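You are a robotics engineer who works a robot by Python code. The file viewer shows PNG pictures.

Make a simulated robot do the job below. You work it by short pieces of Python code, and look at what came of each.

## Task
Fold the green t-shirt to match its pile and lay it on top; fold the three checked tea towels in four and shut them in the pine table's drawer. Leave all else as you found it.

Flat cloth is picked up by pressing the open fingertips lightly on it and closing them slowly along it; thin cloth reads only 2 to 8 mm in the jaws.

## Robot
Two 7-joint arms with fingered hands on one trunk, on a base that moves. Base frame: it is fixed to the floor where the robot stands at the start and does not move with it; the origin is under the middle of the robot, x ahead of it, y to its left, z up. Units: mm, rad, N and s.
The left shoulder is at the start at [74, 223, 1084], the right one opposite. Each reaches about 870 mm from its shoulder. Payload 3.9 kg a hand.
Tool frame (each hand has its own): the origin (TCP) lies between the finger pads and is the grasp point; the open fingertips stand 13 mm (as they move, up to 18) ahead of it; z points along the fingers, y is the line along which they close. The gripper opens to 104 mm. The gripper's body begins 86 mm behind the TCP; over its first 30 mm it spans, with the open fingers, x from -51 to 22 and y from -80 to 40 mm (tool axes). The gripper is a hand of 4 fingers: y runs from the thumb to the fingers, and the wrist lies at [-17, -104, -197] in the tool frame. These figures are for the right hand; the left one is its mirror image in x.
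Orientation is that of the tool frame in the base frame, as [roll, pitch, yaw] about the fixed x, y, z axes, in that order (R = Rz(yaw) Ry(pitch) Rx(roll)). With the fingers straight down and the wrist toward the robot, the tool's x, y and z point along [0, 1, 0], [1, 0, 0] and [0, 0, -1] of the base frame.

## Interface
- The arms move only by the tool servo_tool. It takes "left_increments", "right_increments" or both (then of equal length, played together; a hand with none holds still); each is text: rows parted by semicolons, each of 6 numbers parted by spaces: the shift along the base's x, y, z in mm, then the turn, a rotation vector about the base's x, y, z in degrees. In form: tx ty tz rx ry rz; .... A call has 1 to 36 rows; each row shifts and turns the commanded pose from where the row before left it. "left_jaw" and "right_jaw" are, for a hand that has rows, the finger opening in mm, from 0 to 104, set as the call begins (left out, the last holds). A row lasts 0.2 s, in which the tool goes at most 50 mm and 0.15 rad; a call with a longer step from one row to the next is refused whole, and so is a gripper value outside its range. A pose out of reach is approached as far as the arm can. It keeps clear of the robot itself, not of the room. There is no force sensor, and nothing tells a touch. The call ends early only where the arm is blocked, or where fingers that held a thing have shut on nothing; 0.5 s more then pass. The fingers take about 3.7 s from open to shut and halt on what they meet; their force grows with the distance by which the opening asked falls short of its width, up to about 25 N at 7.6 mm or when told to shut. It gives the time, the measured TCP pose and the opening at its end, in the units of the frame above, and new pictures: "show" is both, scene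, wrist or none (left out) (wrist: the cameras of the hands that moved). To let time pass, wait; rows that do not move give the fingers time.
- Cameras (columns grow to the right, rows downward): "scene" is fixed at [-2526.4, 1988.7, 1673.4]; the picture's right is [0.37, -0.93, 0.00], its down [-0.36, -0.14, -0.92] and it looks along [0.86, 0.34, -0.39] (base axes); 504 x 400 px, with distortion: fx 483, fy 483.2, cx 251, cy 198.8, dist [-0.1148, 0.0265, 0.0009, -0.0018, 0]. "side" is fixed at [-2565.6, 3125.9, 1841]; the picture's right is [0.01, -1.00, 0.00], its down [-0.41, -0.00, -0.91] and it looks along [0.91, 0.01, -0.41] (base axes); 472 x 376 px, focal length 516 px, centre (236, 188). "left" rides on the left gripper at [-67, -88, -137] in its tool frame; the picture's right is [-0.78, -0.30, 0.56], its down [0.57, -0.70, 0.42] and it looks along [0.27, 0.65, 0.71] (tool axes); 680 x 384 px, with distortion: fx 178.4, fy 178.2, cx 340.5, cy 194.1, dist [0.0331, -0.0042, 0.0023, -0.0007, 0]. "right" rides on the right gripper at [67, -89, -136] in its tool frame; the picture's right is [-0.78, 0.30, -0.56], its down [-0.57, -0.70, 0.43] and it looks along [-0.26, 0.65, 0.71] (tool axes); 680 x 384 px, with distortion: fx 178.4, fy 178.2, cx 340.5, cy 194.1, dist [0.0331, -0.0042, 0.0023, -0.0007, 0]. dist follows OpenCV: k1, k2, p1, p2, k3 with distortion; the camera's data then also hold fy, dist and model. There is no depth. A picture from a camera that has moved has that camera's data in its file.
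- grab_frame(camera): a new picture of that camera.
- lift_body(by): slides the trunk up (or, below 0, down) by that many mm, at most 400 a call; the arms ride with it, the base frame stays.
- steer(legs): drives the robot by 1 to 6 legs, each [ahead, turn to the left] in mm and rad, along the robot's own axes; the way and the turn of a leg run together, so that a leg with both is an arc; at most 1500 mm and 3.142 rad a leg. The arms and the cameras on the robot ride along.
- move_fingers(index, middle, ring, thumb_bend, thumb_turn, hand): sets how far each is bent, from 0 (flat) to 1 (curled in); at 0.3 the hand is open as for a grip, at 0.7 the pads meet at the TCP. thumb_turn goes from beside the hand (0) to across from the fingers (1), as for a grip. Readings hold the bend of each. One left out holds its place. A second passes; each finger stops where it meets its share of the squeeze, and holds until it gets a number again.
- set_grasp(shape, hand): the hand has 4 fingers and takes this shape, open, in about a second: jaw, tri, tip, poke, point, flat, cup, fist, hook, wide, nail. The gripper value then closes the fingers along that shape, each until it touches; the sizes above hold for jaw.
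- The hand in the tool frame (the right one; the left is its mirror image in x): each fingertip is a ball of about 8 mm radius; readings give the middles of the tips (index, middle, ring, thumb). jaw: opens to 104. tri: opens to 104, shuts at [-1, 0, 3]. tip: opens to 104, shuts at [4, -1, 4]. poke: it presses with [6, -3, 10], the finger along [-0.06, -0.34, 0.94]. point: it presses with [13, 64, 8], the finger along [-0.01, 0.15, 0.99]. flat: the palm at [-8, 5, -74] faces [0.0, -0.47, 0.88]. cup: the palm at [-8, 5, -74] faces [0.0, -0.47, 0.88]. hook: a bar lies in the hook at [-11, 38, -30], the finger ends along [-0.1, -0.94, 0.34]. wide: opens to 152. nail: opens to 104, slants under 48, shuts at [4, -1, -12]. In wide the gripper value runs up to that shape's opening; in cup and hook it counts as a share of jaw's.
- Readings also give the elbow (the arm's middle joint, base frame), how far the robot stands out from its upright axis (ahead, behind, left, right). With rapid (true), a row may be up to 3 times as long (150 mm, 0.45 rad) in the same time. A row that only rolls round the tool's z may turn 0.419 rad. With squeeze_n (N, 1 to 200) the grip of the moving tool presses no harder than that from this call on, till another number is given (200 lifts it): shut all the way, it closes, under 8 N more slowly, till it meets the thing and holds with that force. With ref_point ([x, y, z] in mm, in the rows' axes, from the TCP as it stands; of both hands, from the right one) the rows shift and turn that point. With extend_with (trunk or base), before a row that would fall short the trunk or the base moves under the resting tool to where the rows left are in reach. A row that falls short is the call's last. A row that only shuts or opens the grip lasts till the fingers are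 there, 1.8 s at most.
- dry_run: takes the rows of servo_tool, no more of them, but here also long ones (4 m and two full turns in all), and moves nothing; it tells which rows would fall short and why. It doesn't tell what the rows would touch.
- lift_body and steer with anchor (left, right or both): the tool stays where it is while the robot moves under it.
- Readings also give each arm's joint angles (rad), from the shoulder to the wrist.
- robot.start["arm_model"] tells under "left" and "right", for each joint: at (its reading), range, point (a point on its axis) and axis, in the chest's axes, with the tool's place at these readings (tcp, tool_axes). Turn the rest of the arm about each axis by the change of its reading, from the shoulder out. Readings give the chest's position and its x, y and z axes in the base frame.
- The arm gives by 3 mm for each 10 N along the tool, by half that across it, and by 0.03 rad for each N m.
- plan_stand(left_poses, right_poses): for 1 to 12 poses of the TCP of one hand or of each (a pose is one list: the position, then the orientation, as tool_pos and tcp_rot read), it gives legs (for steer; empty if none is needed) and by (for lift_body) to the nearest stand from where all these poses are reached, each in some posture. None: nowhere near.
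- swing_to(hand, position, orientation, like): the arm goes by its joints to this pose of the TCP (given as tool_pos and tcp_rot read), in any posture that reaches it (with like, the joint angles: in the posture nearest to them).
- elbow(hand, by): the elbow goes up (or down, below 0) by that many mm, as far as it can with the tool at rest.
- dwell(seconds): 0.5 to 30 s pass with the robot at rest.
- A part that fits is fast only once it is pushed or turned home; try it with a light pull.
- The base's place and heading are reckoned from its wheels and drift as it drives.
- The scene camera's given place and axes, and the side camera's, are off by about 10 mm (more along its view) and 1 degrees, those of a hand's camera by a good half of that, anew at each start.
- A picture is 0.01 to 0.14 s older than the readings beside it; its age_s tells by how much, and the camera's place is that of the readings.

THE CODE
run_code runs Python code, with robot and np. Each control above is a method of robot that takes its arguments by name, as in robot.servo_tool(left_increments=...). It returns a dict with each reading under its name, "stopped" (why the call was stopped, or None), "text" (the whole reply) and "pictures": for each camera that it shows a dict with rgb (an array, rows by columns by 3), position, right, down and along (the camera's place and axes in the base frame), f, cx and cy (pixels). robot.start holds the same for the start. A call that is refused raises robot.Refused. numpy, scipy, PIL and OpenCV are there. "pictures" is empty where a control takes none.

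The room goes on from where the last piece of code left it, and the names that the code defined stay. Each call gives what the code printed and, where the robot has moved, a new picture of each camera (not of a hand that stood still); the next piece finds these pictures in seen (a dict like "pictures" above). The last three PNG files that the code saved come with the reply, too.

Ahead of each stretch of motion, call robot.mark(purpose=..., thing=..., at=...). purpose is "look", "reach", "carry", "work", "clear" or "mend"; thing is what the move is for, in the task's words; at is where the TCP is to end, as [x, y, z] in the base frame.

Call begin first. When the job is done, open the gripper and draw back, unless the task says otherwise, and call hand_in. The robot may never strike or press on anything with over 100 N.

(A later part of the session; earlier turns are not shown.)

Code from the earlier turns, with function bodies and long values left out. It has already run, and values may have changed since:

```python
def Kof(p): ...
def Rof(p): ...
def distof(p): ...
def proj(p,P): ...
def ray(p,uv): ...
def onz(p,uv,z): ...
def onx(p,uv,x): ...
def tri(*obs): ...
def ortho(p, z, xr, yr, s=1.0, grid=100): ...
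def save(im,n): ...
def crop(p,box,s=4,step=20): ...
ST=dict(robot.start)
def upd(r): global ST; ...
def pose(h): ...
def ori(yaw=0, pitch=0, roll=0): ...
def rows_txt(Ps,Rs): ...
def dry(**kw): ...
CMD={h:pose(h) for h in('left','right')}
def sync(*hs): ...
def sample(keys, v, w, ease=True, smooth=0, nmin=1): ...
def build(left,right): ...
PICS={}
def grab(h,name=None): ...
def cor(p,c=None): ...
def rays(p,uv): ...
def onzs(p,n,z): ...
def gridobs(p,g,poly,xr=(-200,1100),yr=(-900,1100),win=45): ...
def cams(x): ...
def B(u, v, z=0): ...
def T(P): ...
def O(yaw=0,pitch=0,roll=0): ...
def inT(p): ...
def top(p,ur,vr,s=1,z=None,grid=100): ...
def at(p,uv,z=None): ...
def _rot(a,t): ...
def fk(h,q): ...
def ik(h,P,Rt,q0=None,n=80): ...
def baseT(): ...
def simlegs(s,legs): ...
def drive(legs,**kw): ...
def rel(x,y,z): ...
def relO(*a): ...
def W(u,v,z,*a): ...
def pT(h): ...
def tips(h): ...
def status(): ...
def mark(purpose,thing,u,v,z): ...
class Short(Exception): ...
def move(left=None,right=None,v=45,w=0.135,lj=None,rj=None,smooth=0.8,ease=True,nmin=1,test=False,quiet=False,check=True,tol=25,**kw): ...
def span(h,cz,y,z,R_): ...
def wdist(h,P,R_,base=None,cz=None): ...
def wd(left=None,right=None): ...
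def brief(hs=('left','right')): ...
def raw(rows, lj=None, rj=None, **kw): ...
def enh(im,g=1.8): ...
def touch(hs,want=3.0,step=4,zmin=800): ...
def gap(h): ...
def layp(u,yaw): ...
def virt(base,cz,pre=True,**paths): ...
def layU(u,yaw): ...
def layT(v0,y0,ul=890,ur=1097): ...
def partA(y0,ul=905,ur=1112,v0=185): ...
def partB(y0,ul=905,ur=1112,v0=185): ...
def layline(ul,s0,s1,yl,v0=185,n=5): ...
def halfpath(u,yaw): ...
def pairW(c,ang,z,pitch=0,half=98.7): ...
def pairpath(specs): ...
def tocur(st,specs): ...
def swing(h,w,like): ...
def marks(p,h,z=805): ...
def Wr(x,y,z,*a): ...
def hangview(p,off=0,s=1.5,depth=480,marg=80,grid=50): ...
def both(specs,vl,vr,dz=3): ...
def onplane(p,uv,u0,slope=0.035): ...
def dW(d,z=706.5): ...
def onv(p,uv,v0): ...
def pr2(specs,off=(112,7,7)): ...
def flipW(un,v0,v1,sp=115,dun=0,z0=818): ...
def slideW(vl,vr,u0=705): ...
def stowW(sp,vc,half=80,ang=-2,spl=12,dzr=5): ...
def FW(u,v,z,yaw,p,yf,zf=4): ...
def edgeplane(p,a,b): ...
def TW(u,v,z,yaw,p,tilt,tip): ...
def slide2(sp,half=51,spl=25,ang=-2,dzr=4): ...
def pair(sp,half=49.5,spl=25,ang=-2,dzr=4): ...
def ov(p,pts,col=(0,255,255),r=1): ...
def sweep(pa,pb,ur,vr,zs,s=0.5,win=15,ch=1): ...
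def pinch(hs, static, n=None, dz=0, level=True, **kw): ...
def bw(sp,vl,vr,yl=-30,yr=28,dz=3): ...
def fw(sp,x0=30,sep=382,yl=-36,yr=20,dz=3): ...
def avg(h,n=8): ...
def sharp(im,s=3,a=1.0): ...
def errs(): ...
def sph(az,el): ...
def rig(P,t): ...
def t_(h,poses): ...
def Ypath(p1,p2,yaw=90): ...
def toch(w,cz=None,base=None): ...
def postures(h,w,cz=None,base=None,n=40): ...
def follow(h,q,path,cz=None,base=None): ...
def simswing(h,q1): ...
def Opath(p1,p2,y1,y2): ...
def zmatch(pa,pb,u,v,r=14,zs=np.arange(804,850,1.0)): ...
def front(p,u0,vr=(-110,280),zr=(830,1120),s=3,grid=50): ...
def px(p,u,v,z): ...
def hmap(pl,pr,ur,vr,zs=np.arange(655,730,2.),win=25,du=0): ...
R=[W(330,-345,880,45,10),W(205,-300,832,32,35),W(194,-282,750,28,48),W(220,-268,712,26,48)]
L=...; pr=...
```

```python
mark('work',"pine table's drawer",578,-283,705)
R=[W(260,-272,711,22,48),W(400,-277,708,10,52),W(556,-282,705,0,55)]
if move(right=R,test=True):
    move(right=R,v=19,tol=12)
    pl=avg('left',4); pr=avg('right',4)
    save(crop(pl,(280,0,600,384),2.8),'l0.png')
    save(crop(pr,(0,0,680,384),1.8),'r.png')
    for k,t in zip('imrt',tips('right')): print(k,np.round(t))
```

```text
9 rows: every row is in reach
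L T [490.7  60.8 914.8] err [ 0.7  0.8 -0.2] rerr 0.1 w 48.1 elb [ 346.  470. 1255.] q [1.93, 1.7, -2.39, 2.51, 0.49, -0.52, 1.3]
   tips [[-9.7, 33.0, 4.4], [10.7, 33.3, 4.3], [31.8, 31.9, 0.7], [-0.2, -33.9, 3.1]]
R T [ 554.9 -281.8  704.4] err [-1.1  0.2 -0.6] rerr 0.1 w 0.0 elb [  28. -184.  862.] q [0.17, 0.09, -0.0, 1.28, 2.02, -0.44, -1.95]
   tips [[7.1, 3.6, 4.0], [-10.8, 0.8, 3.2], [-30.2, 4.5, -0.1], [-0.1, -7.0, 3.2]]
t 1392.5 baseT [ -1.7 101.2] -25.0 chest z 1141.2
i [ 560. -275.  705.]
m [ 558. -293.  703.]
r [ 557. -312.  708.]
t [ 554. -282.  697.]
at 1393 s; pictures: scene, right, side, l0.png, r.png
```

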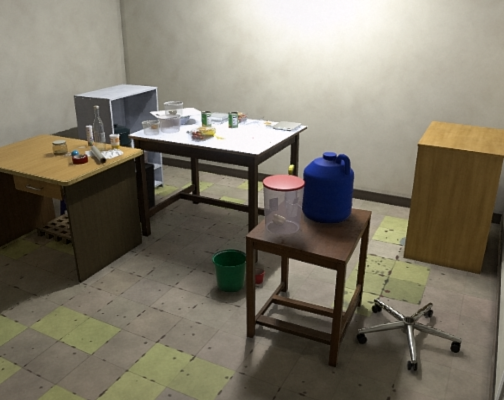

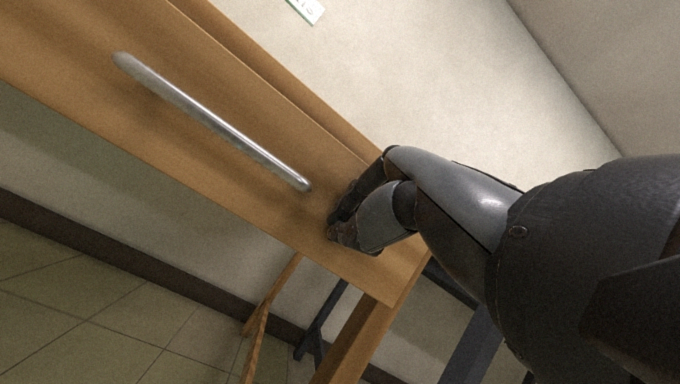

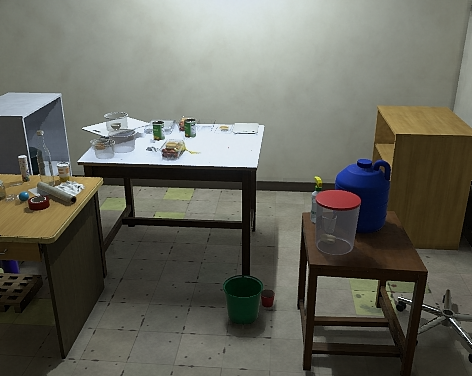

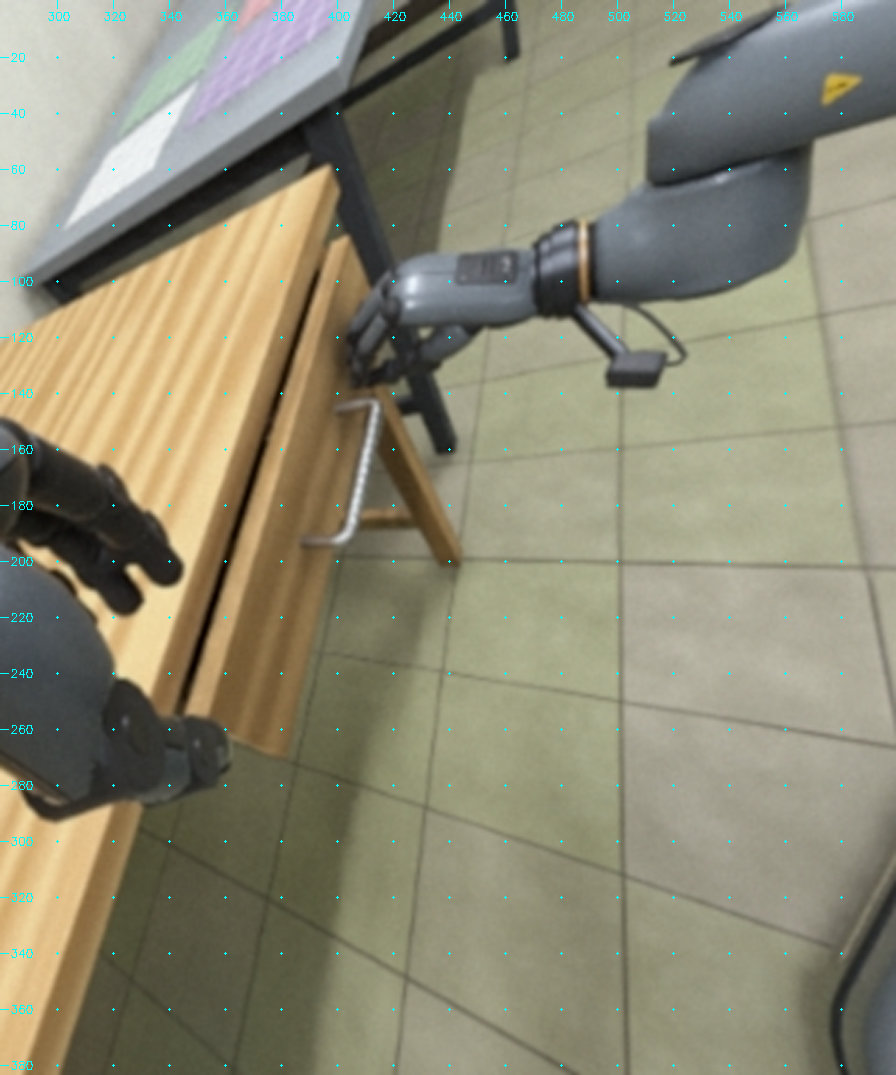

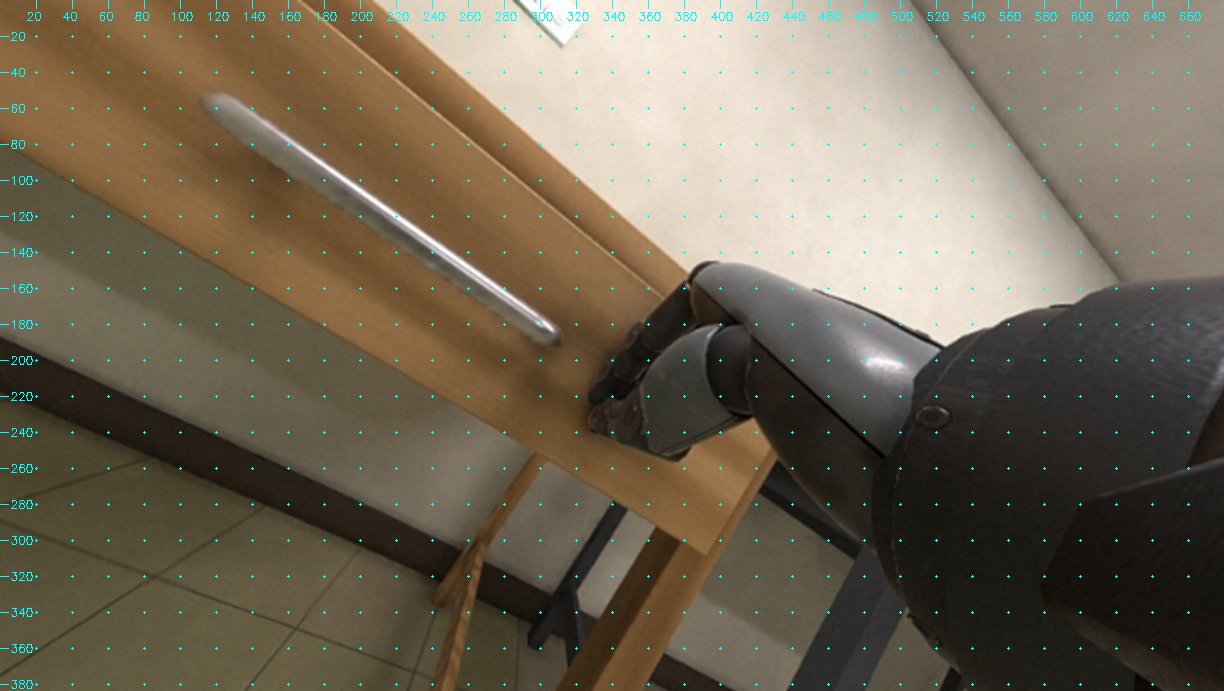

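```python
mark('work',"pine table's drawer",586,-283,705)
def uerr(): return float(T(pose('right')[0]-CMD['right'][0])[0])
raw({'right':[(6,-0.2,0),(7,-0.25,0),(5,-0.2,0)]}); print(round(T(CMD['right'][0])[0]),round(uerr(),1))
for i in range(7):
    if uerr()<-3.6: break
    raw({'right':[(4,-0.14,0)]}); print(round(T(CMD['right'][0])[0]),round(uerr(),1),np.round(tips('right')[0]))
pl=avg('left',6); pr=avg('right',4)
save(crop(pl,(300,40,500,300),4),'l0.png')
save(crop(pr,(0,0,680,384),1.8),'r.png')
```

```text
574 -1.1
578 -1.1 [ 582. -275.  705.]
582 -0.8 [ 587. -276.  705.]
586 -3.8 [ 586. -275.  706.]
at 1395 s; pictures: scene, right, side, l0.png, r.png
```

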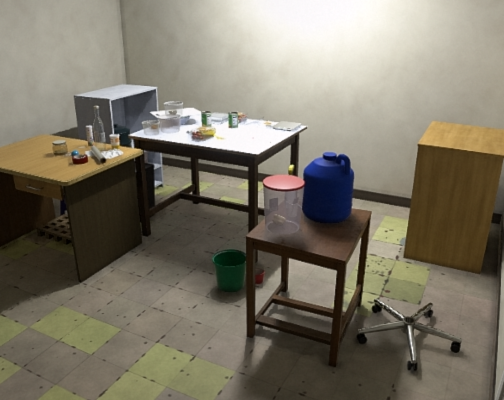

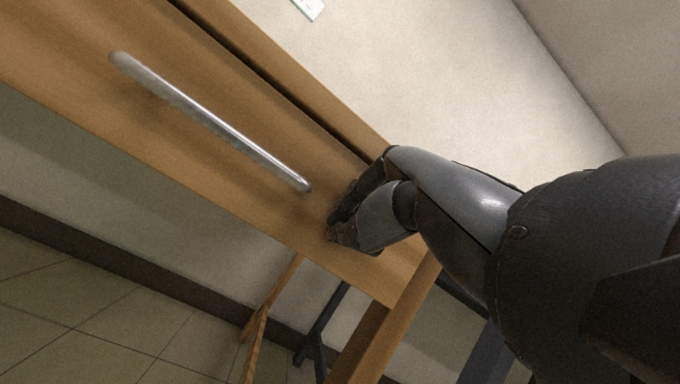

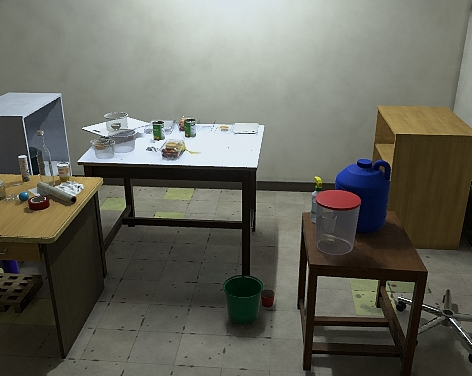

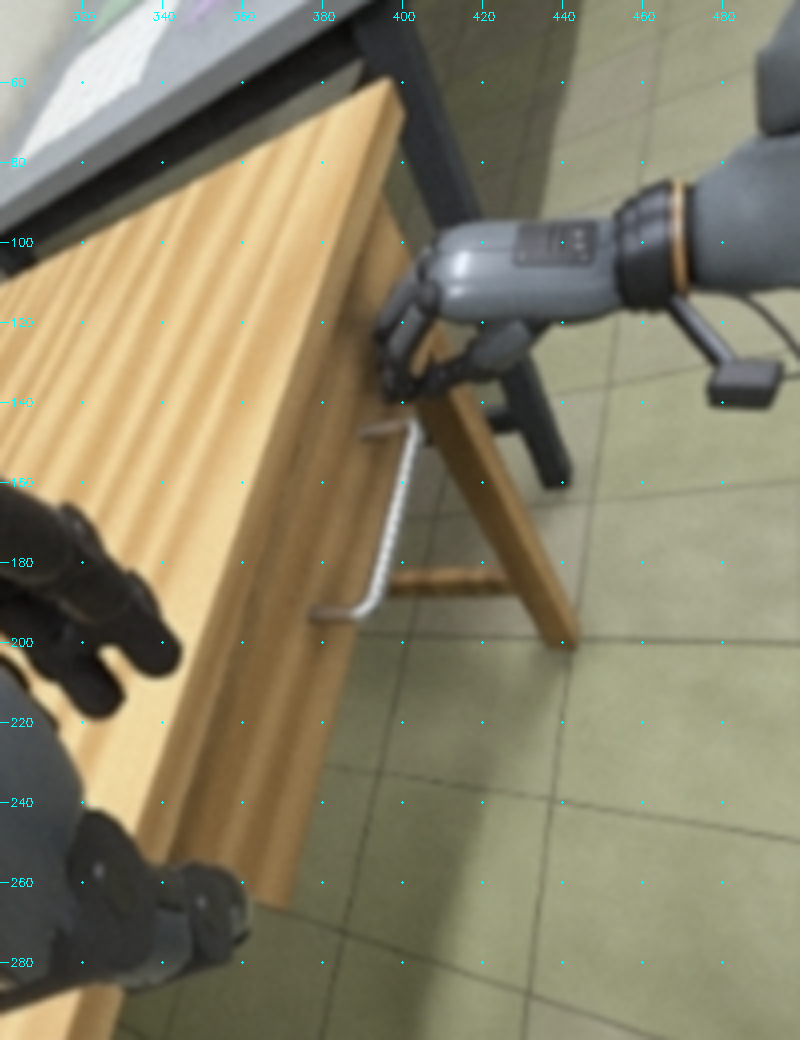

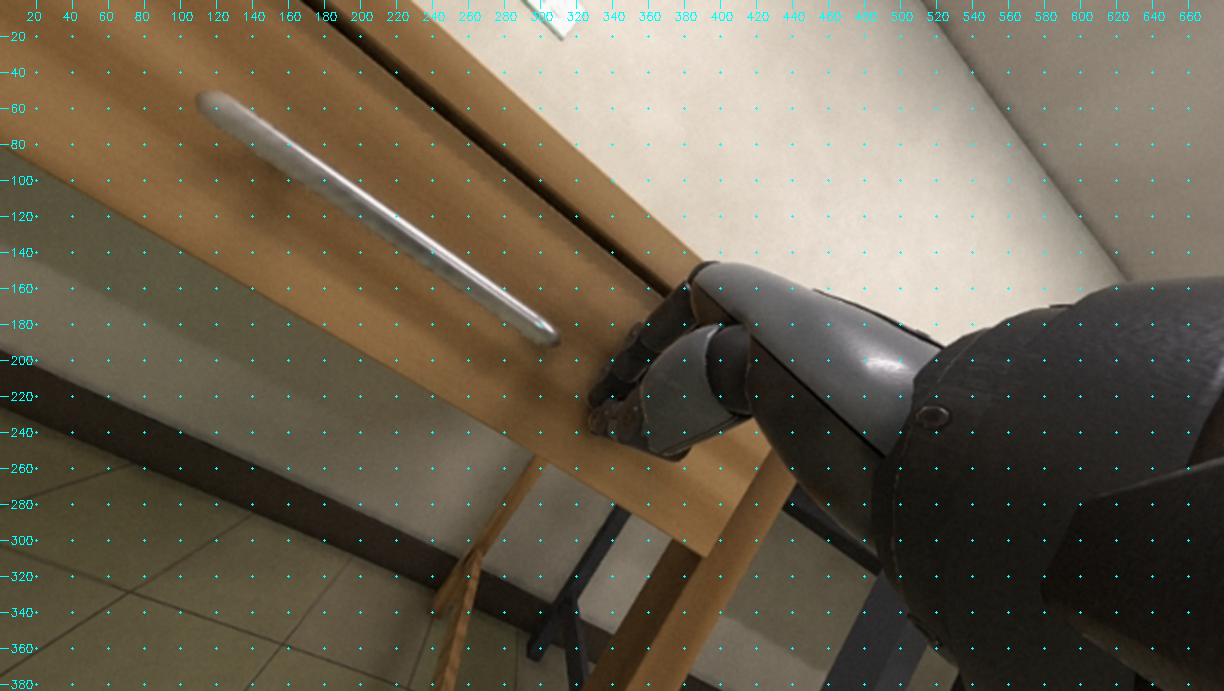

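```python
mark('clear',"pine table's drawer",380,-310,850)
move(right=[W(545,-282,706,0,55)],v=20,quiet=True)
R=[W(450,-295,745,18,50),W(385,-310,850,42,42)]
if move(right=R,test=True): move(right=R,v=32,rj=60)
upd(robot.dwell(seconds=2))
pl=avg('left',6); pr=avg('right',10)
save(crop(pl,(300,40,500,300),4),'l0.png')
save(crop(pr,(0,0,680,384),2),'r.png')
print(np.round(at(pl,(397,168),706)))
```

```text
8 rows: every row is in reach
L T [491.3  60.9 914.2] err [ 1.3  0.9 -0.8] rerr 0.1 w 48.1 elb [ 346.  470. 1255.] q [1.93, 1.69, -2.39, 2.51, 0.48, -0.52, 1.3]
   tips [[-9.7, 33.0, 4.4], [10.7, 33.3, 4.3], [31.8, 31.9, 0.7], [-0.2, -33.9, 3.1]]
R T [ 385.7 -310.5  849.3] err [ 0.7 -0.5 -0.7] rerr 0.2 w 59.4 elb [ -90. -348.  957.] q [0.05, 0.88, -0.07, 1.79, 2.14, -0.99, -1.28]
   tips [[9.8, 38.6, 3.5], [-11.1, 38.3, 3.5], [-33.5, 38.0, -0.3], [-0.8, -40.0, 1.8]]
t 1398.9 baseT [ -1.7 101.2] -25.0 chest z 1141.2
[ 554. -172.  706.]
at 1401 s; pictures: scene, right, side, l0.png, r.png
```

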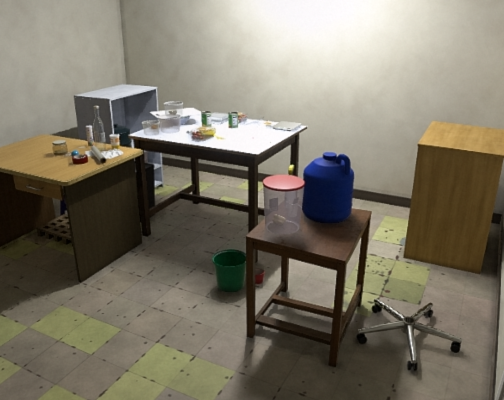

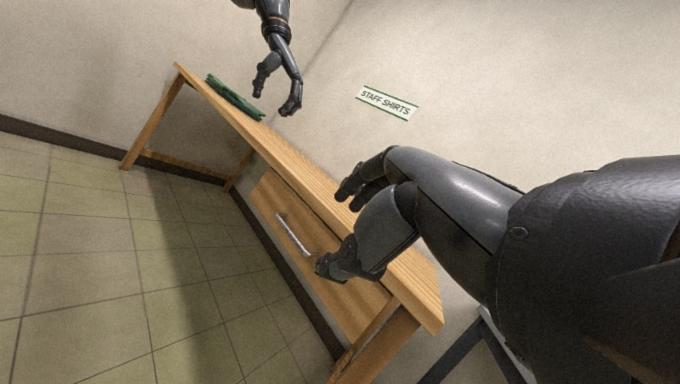

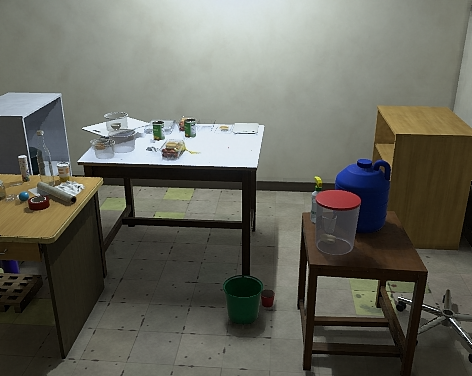

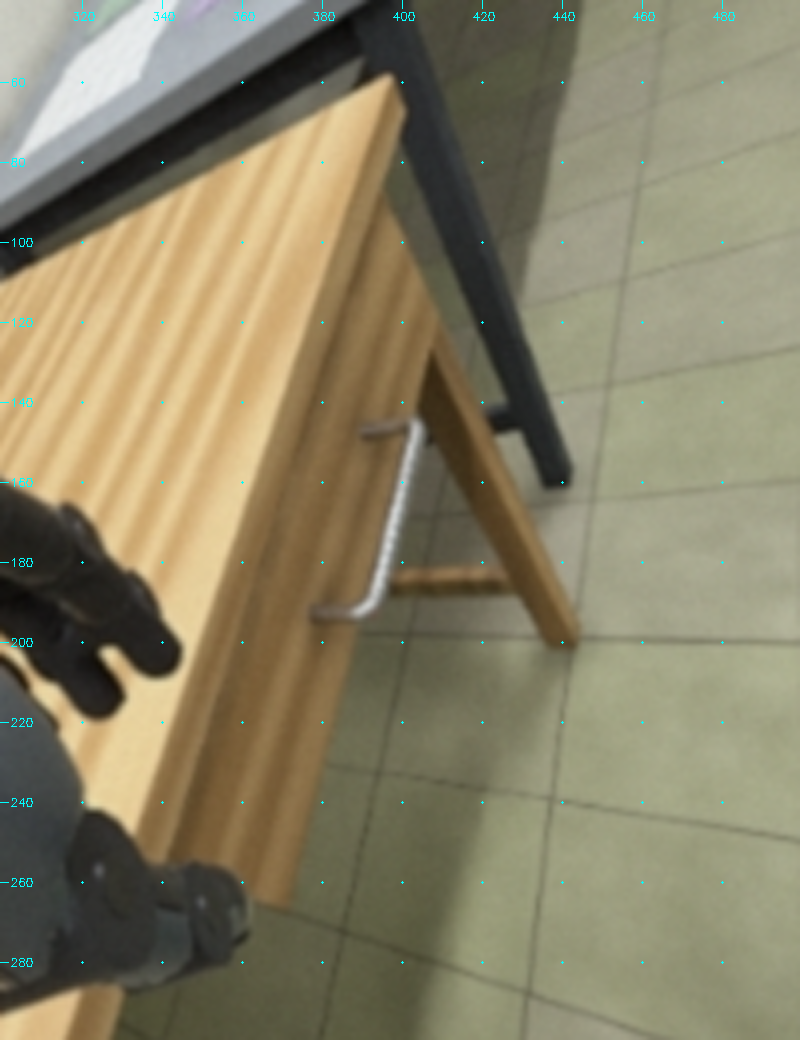

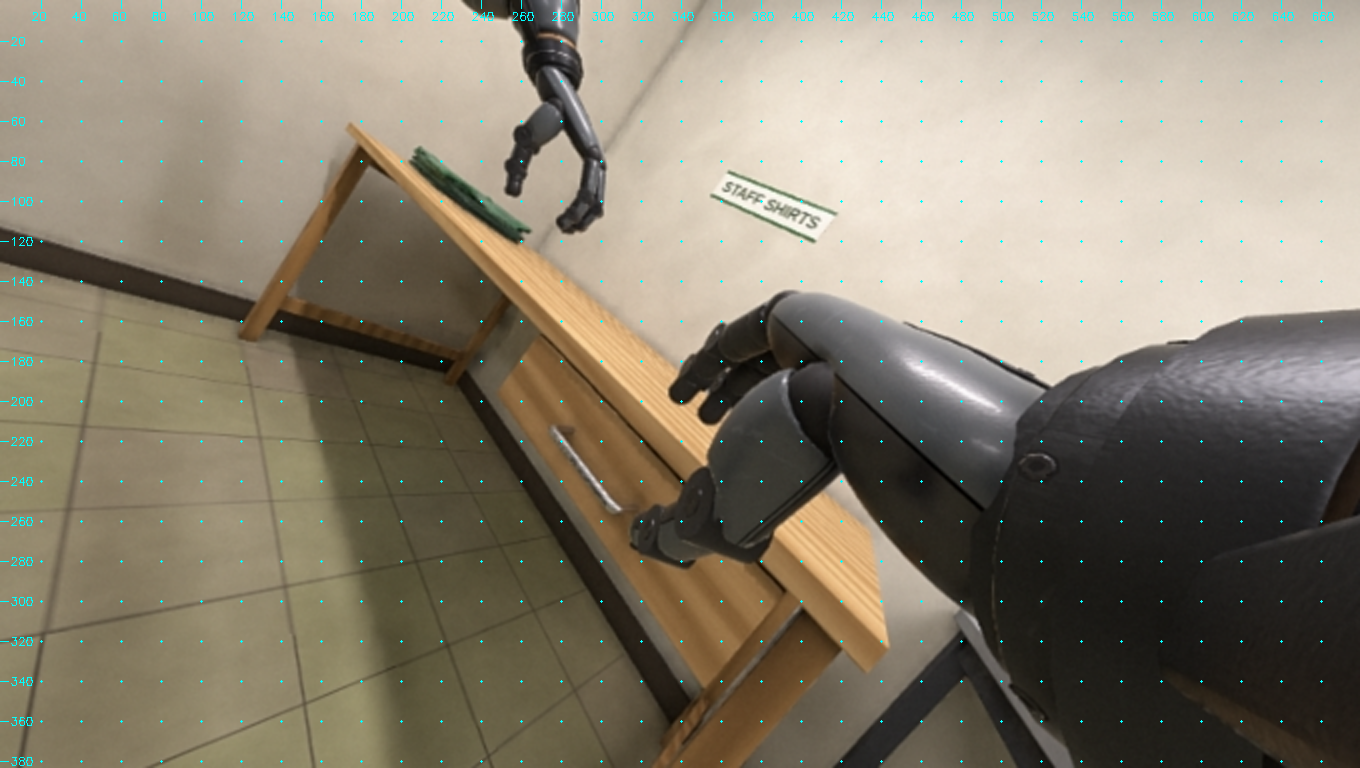

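```python
save(crop(pr,(240,150,460,384),4.5),'r.png')
save(crop(pr,(190,60,290,140),9),'s.png')
for n,a,b in [('handle R',(403.5,146),(306,255)),('handle L',(392,190),(276,214)),('panel BL',(372,266),(249,195)),('panel BR',(407.5,127),(351,344))]:
    print(n,tri((inT(pl),a),(inT(pr),b)))
```

```text
handle R (array([ 544. , -230.4,  716.3]), array([1.3, 1.3]))
handle L (array([ 549.3, -102.9,  719.9]), array([1.5, 1.5]))
panel BL (array([588.9,  54.9, 671.1]), array([3.7, 3.7]))
panel BR (array([ 583.6, -386.9,  647.7]), array([9.1, 9.1]))
at 1401 s; pictures: r.png, s.png
```

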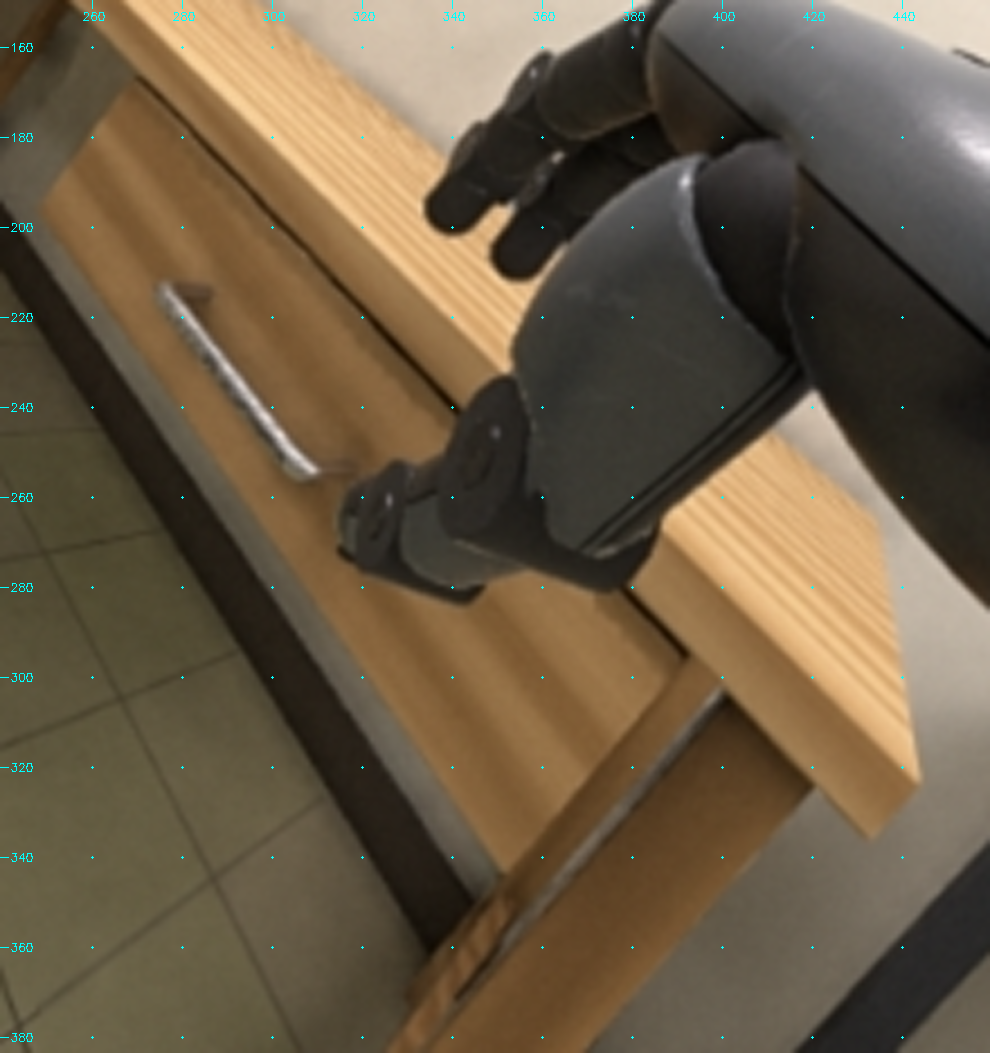

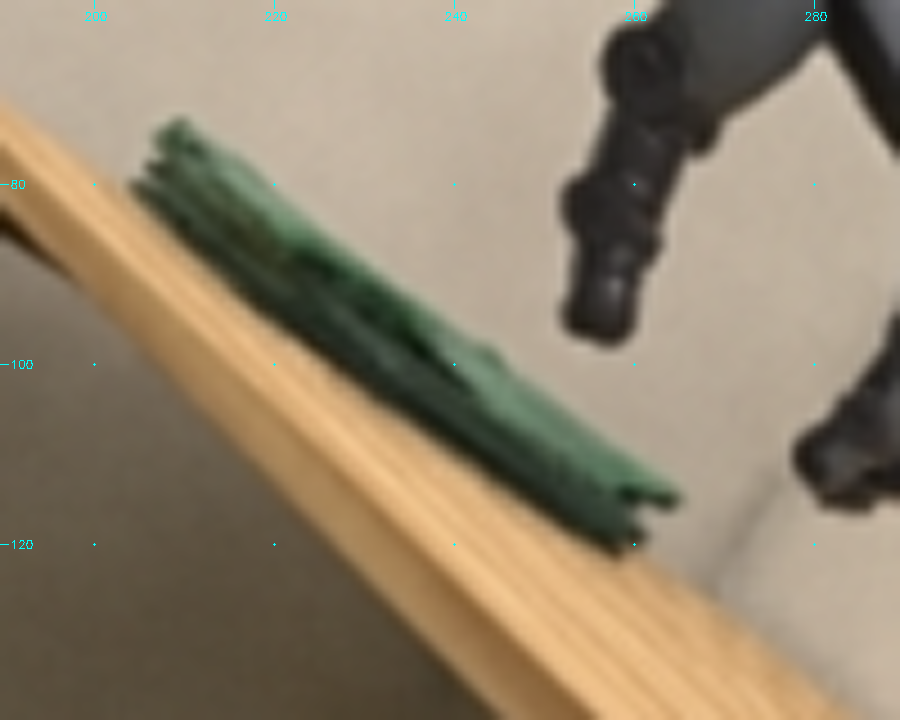

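```python
found=[]
def scan(n,o,d=0):
    if isinstance(o,dict):
        if 'rgb' in o and 'position' in o: found.append((n,o))
        elif d<3:
            for k,v in o.items(): scan(f'{n}[{k!r}]',v,d+1)
    elif isinstance(o,(list,tuple)) and d<2 and len(o)<60:
        for i,v in enumerate(o): scan(f'{n}[{i}]',v,d+1)
for n,o in list(globals().items()):
    if n not in('found',) and not n.startswith('__'): scan(n,o)
scan('start',robot.start)
for n,o in found:
    if o['rgb'].shape[1]==680: print(n,np.round(T(np.array(o['position']))),np.round(T(np.array(o['along'])),2))
import os; print(os.listdir('.'))
```

```text
seen['right'] [ 224. -365.  891.] [ 0.9  0.4 -0.1]
seen['left'] [ 377.   98. 1042.] [ 0.6 -0.4 -0.7]
ST['pictures']['right'] [ 373. -285. 1032.] [ 0.7 -0.2 -0.7]
ST['pictures']['left'] [ 368.   49. 1013.] [ 0.6  0.3 -0.7]
PICS['L0'] [ 368.   49. 1013.] [ 0.6  0.3 -0.7]
PICS['R0'] [ 373. -285. 1032.] [ 0.7 -0.2 -0.7]
PICS['L1'] [ 557.  267. 1417.] [ 0.3  0.6 -0.7]
PICS['R1'] [ 540. -176. 1416.] [ 0.6 -0.3 -0.7]
PICS['L2'] [ 329. 1054. 1417.] [-0.4  0.6 -0.7]
PICS['R2'] [ 695.  803. 1416.] [ 0.6  0.3 -0.7]
PICS['L3'] [ 896.  709. 1516.] [ 0.3  0.6 -0.7]
PICS['R3'] [ 848.  268. 1515.] [ 0.6 -0.4 -0.7]
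PICS['L4'] [ 719.  655. 1258.] [ 0.5  0.5 -0.7]
PICS['R4'] [ 757.  272. 1243.] [ 0.6 -0.3 -0.7]
PICS['L4b'] [ 719.  653. 1392.] [ 0.5  0.5 -0.7]
PICS['L5'] [563. 617. 988.] [ 0.6  0.3 -0.7]
PICS['R5'] [678. 272. 986.] [ 0.7 -0.3 -0.7]
C['L0'] [ 375.   50. 1010.] [ 0.6  0.3 -0.7]
C['R0'] [ 371. -290. 1031.] [ 0.7 -0.2 -0.7]
C['L1'] [ 562.  275. 1412.] [ 0.3  0.6 -0.7]
C['R1'] [ 539. -180. 1414.] [ 0.6 -0.3 -0.7]
L3 [ 896.  709. 1516.] [ 0.3  0.6 -0.7]
R3 [ 848.  268. 1515.] [ 0.6 -0.4 -0.7]
L4 [ 719.  655. 1258.] [ 0.5  0.5 -0.7]
R4 [ 757.  272. 1243.] [ 0.6 -0.3 -0.7]
LS [ 719.  653. 1392.] [ 0.5  0.5 -0.7]
L5 [563. 617. 988.] [ 0.6  0.3 -0.7]
R5 [678. 272. 986.] [ 0.7 -0.3 -0.7]
L6 [846. 520. 956.] [ 0.7  0.3 -0.7]
R6 [799. 235. 958.] [ 0.3  0.6 -0.7]
L7 [909. 600. 974.] [ 0.7  0.3 -0.7]
R7 [977. 271. 969.] [ 0.7 -0.3 -0.7]
L8 [ 844.  295. 1002.] [ 0.3 -0.6 -0.7]
R8 [1028.  116. 1001.] [ 0.3  0.7 -0.7]
pr [ 224. -365.  891.] [ 0.9  0.4 -0.1]
L9 [1212.  619. 1021.] [ 0.8  0.3 -0.6]
R9 [1154.  263. 1030.] [ 0.7 -0.3 -0.7]
qL [ 913.  578. 1312.] [ 0.2  0.7 -0.7]
qR [1063.  608. 1315.] [ 0.2  0.7 -0.7]
pl [ 377.   98. 1042.] [ 0.6 -0.4 -0.7]
pr_old [561. -70. 963.] [ 0.7 -0.3 -0.7]
pr_dr [137. -92. 934.] [ 0.9 -0.3 -0.2]
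q0 [585. 195. 947.] [ 0.3 -0.6 -0.7]
pr0 [ 657.  122. 1061.] [ 0.7 -0.1 -0.7]
pl0 [ 699.  193. 1079.] [ 0.4  0.5 -0.8]
pl1 [ 652. -109.  982.] [ 0.7  0.1 -0.7]
pr1 [ 636. -199.  975.] [ 0.7 -0.  -0.7]
start['pictures']['right'] [ 373. -285. 1032.] [ 0.7 -0.2 -0.7]
start['pictures']['left'] [ 368.   49. 1013.] [ 0.6  0.3 -0.7]
['now.json', '.link', 'r.png', 't.png', '.new', 'a.png', '.mark', 'c.png', 's.png', '.shown', 'l0.png', 'l.png', 't2.png', 'printed.txt', 'r2.png', 'pics', 't1.png', 'b.png']
at 1401 s; pictures: none, as the robot has not moved
```

```python
a=top(PICS['R0'],(480,680),(-450,50),2,z=717,grid=50)
b=top(pl,(480,680),(-450,50),2,z=717,grid=50)
c=top(PICS['L0'],(480,680),(-450,50),2,z=717,grid=50)
save(np.vstack([np.asarray(a),np.asarray(c),np.asarray(b)]),'t.png')
a=top(PICS['R0'],(480,680),(-450,50),2,z=803,grid=50)
b=top(pl,(480,680),(-450,50),2,z=803,grid=50)
c=top(PICS['L0'],(480,680),(-450,50),2,z=803,grid=50)
save(np.vstack([np.asarray(a),np.asarray(c),np.asarray(b)]),'t2.png')
save(crop(PICS['R0'],(0,0,680,384),2),'r.png')
```

```text
at 1401 s; pictures: t.png, t2.png, r.png
```

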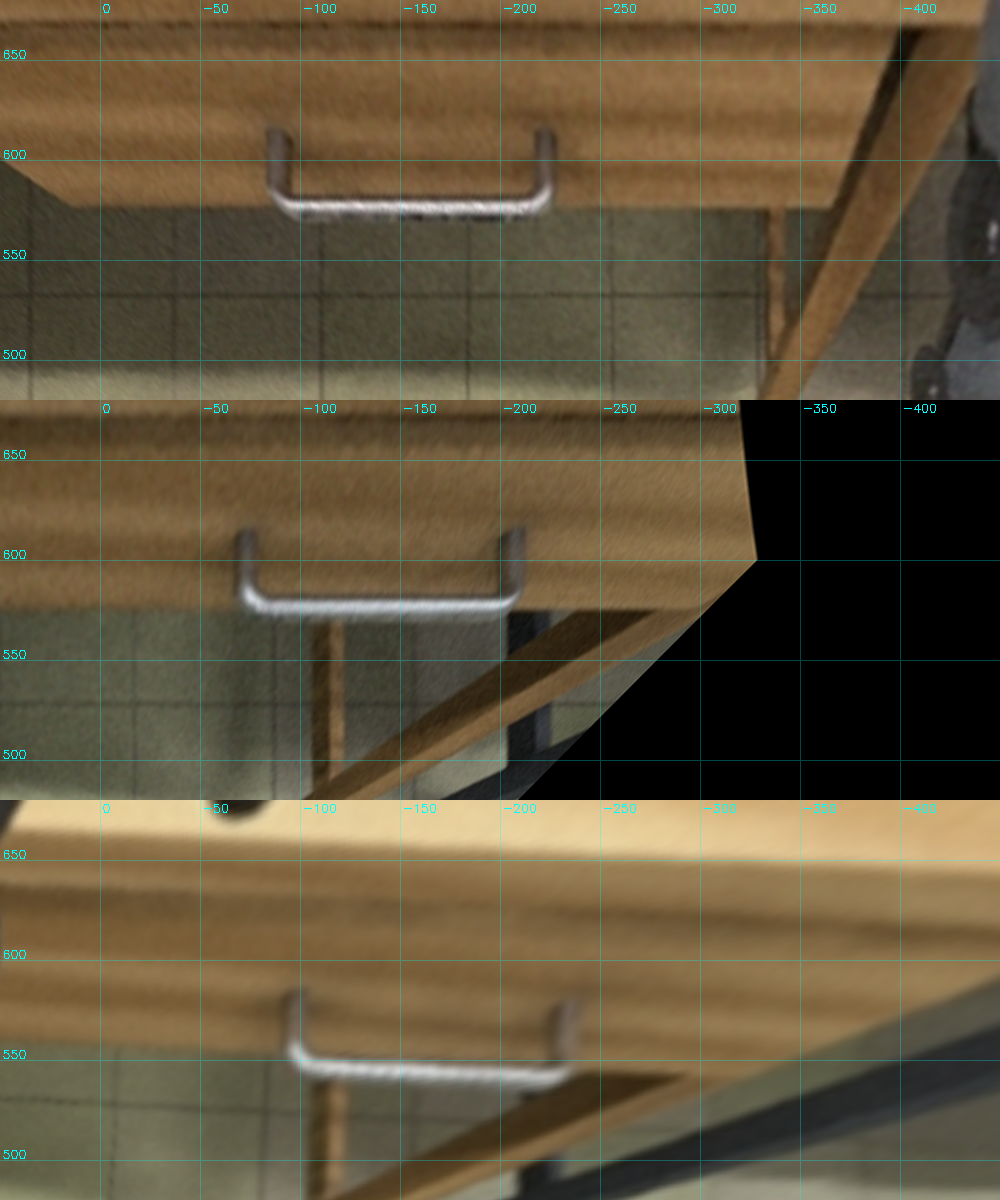

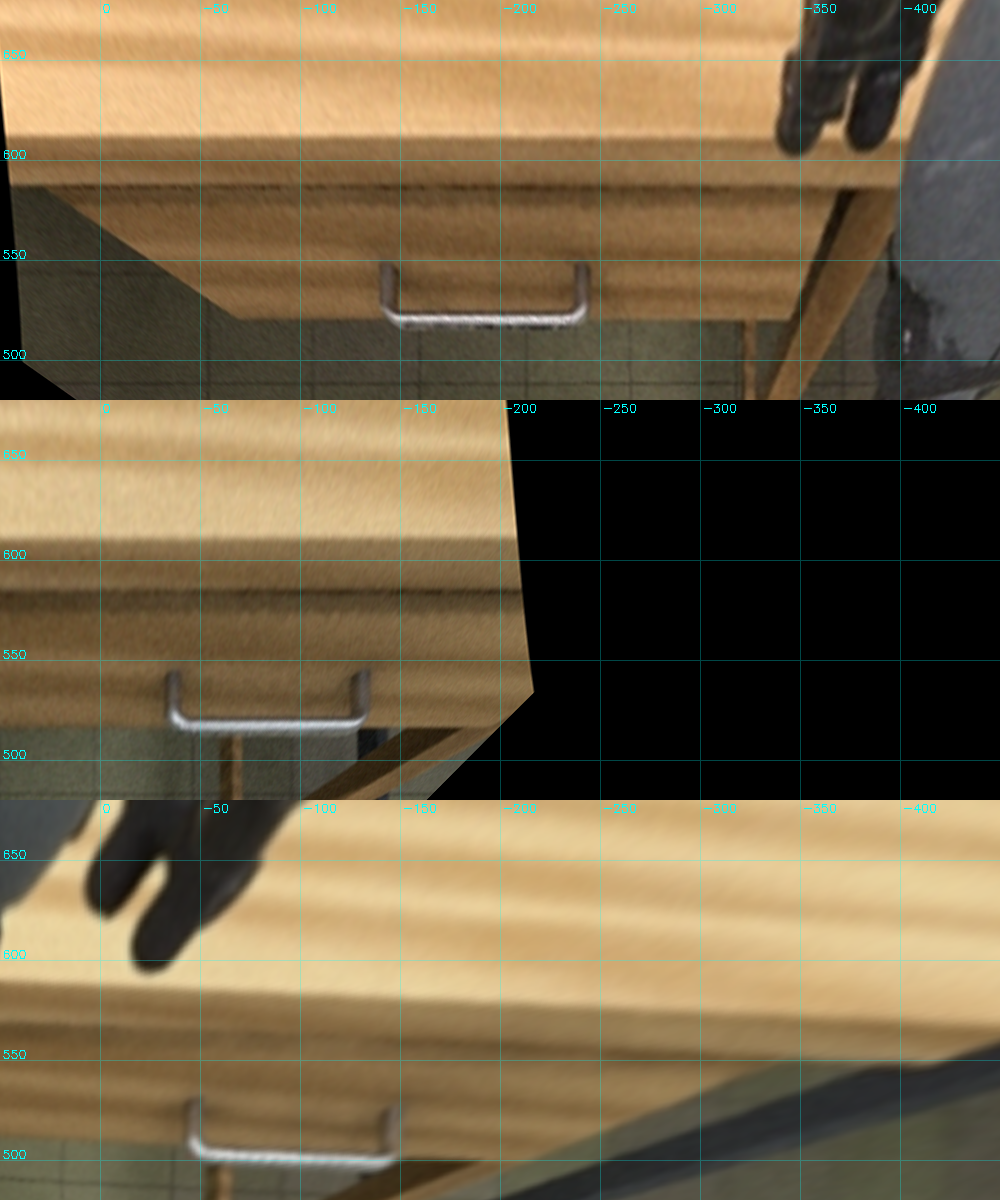

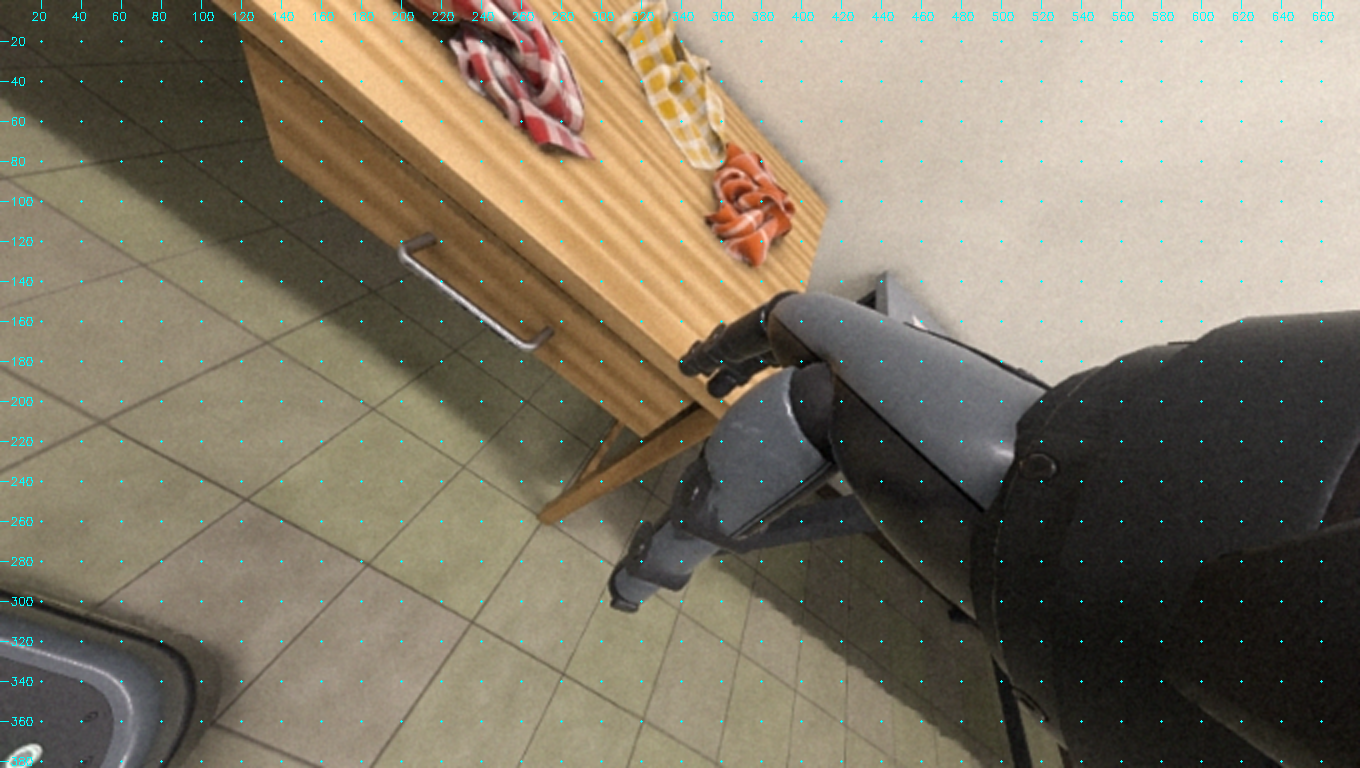

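Request:
hand_in()

```text
Handed in.
```

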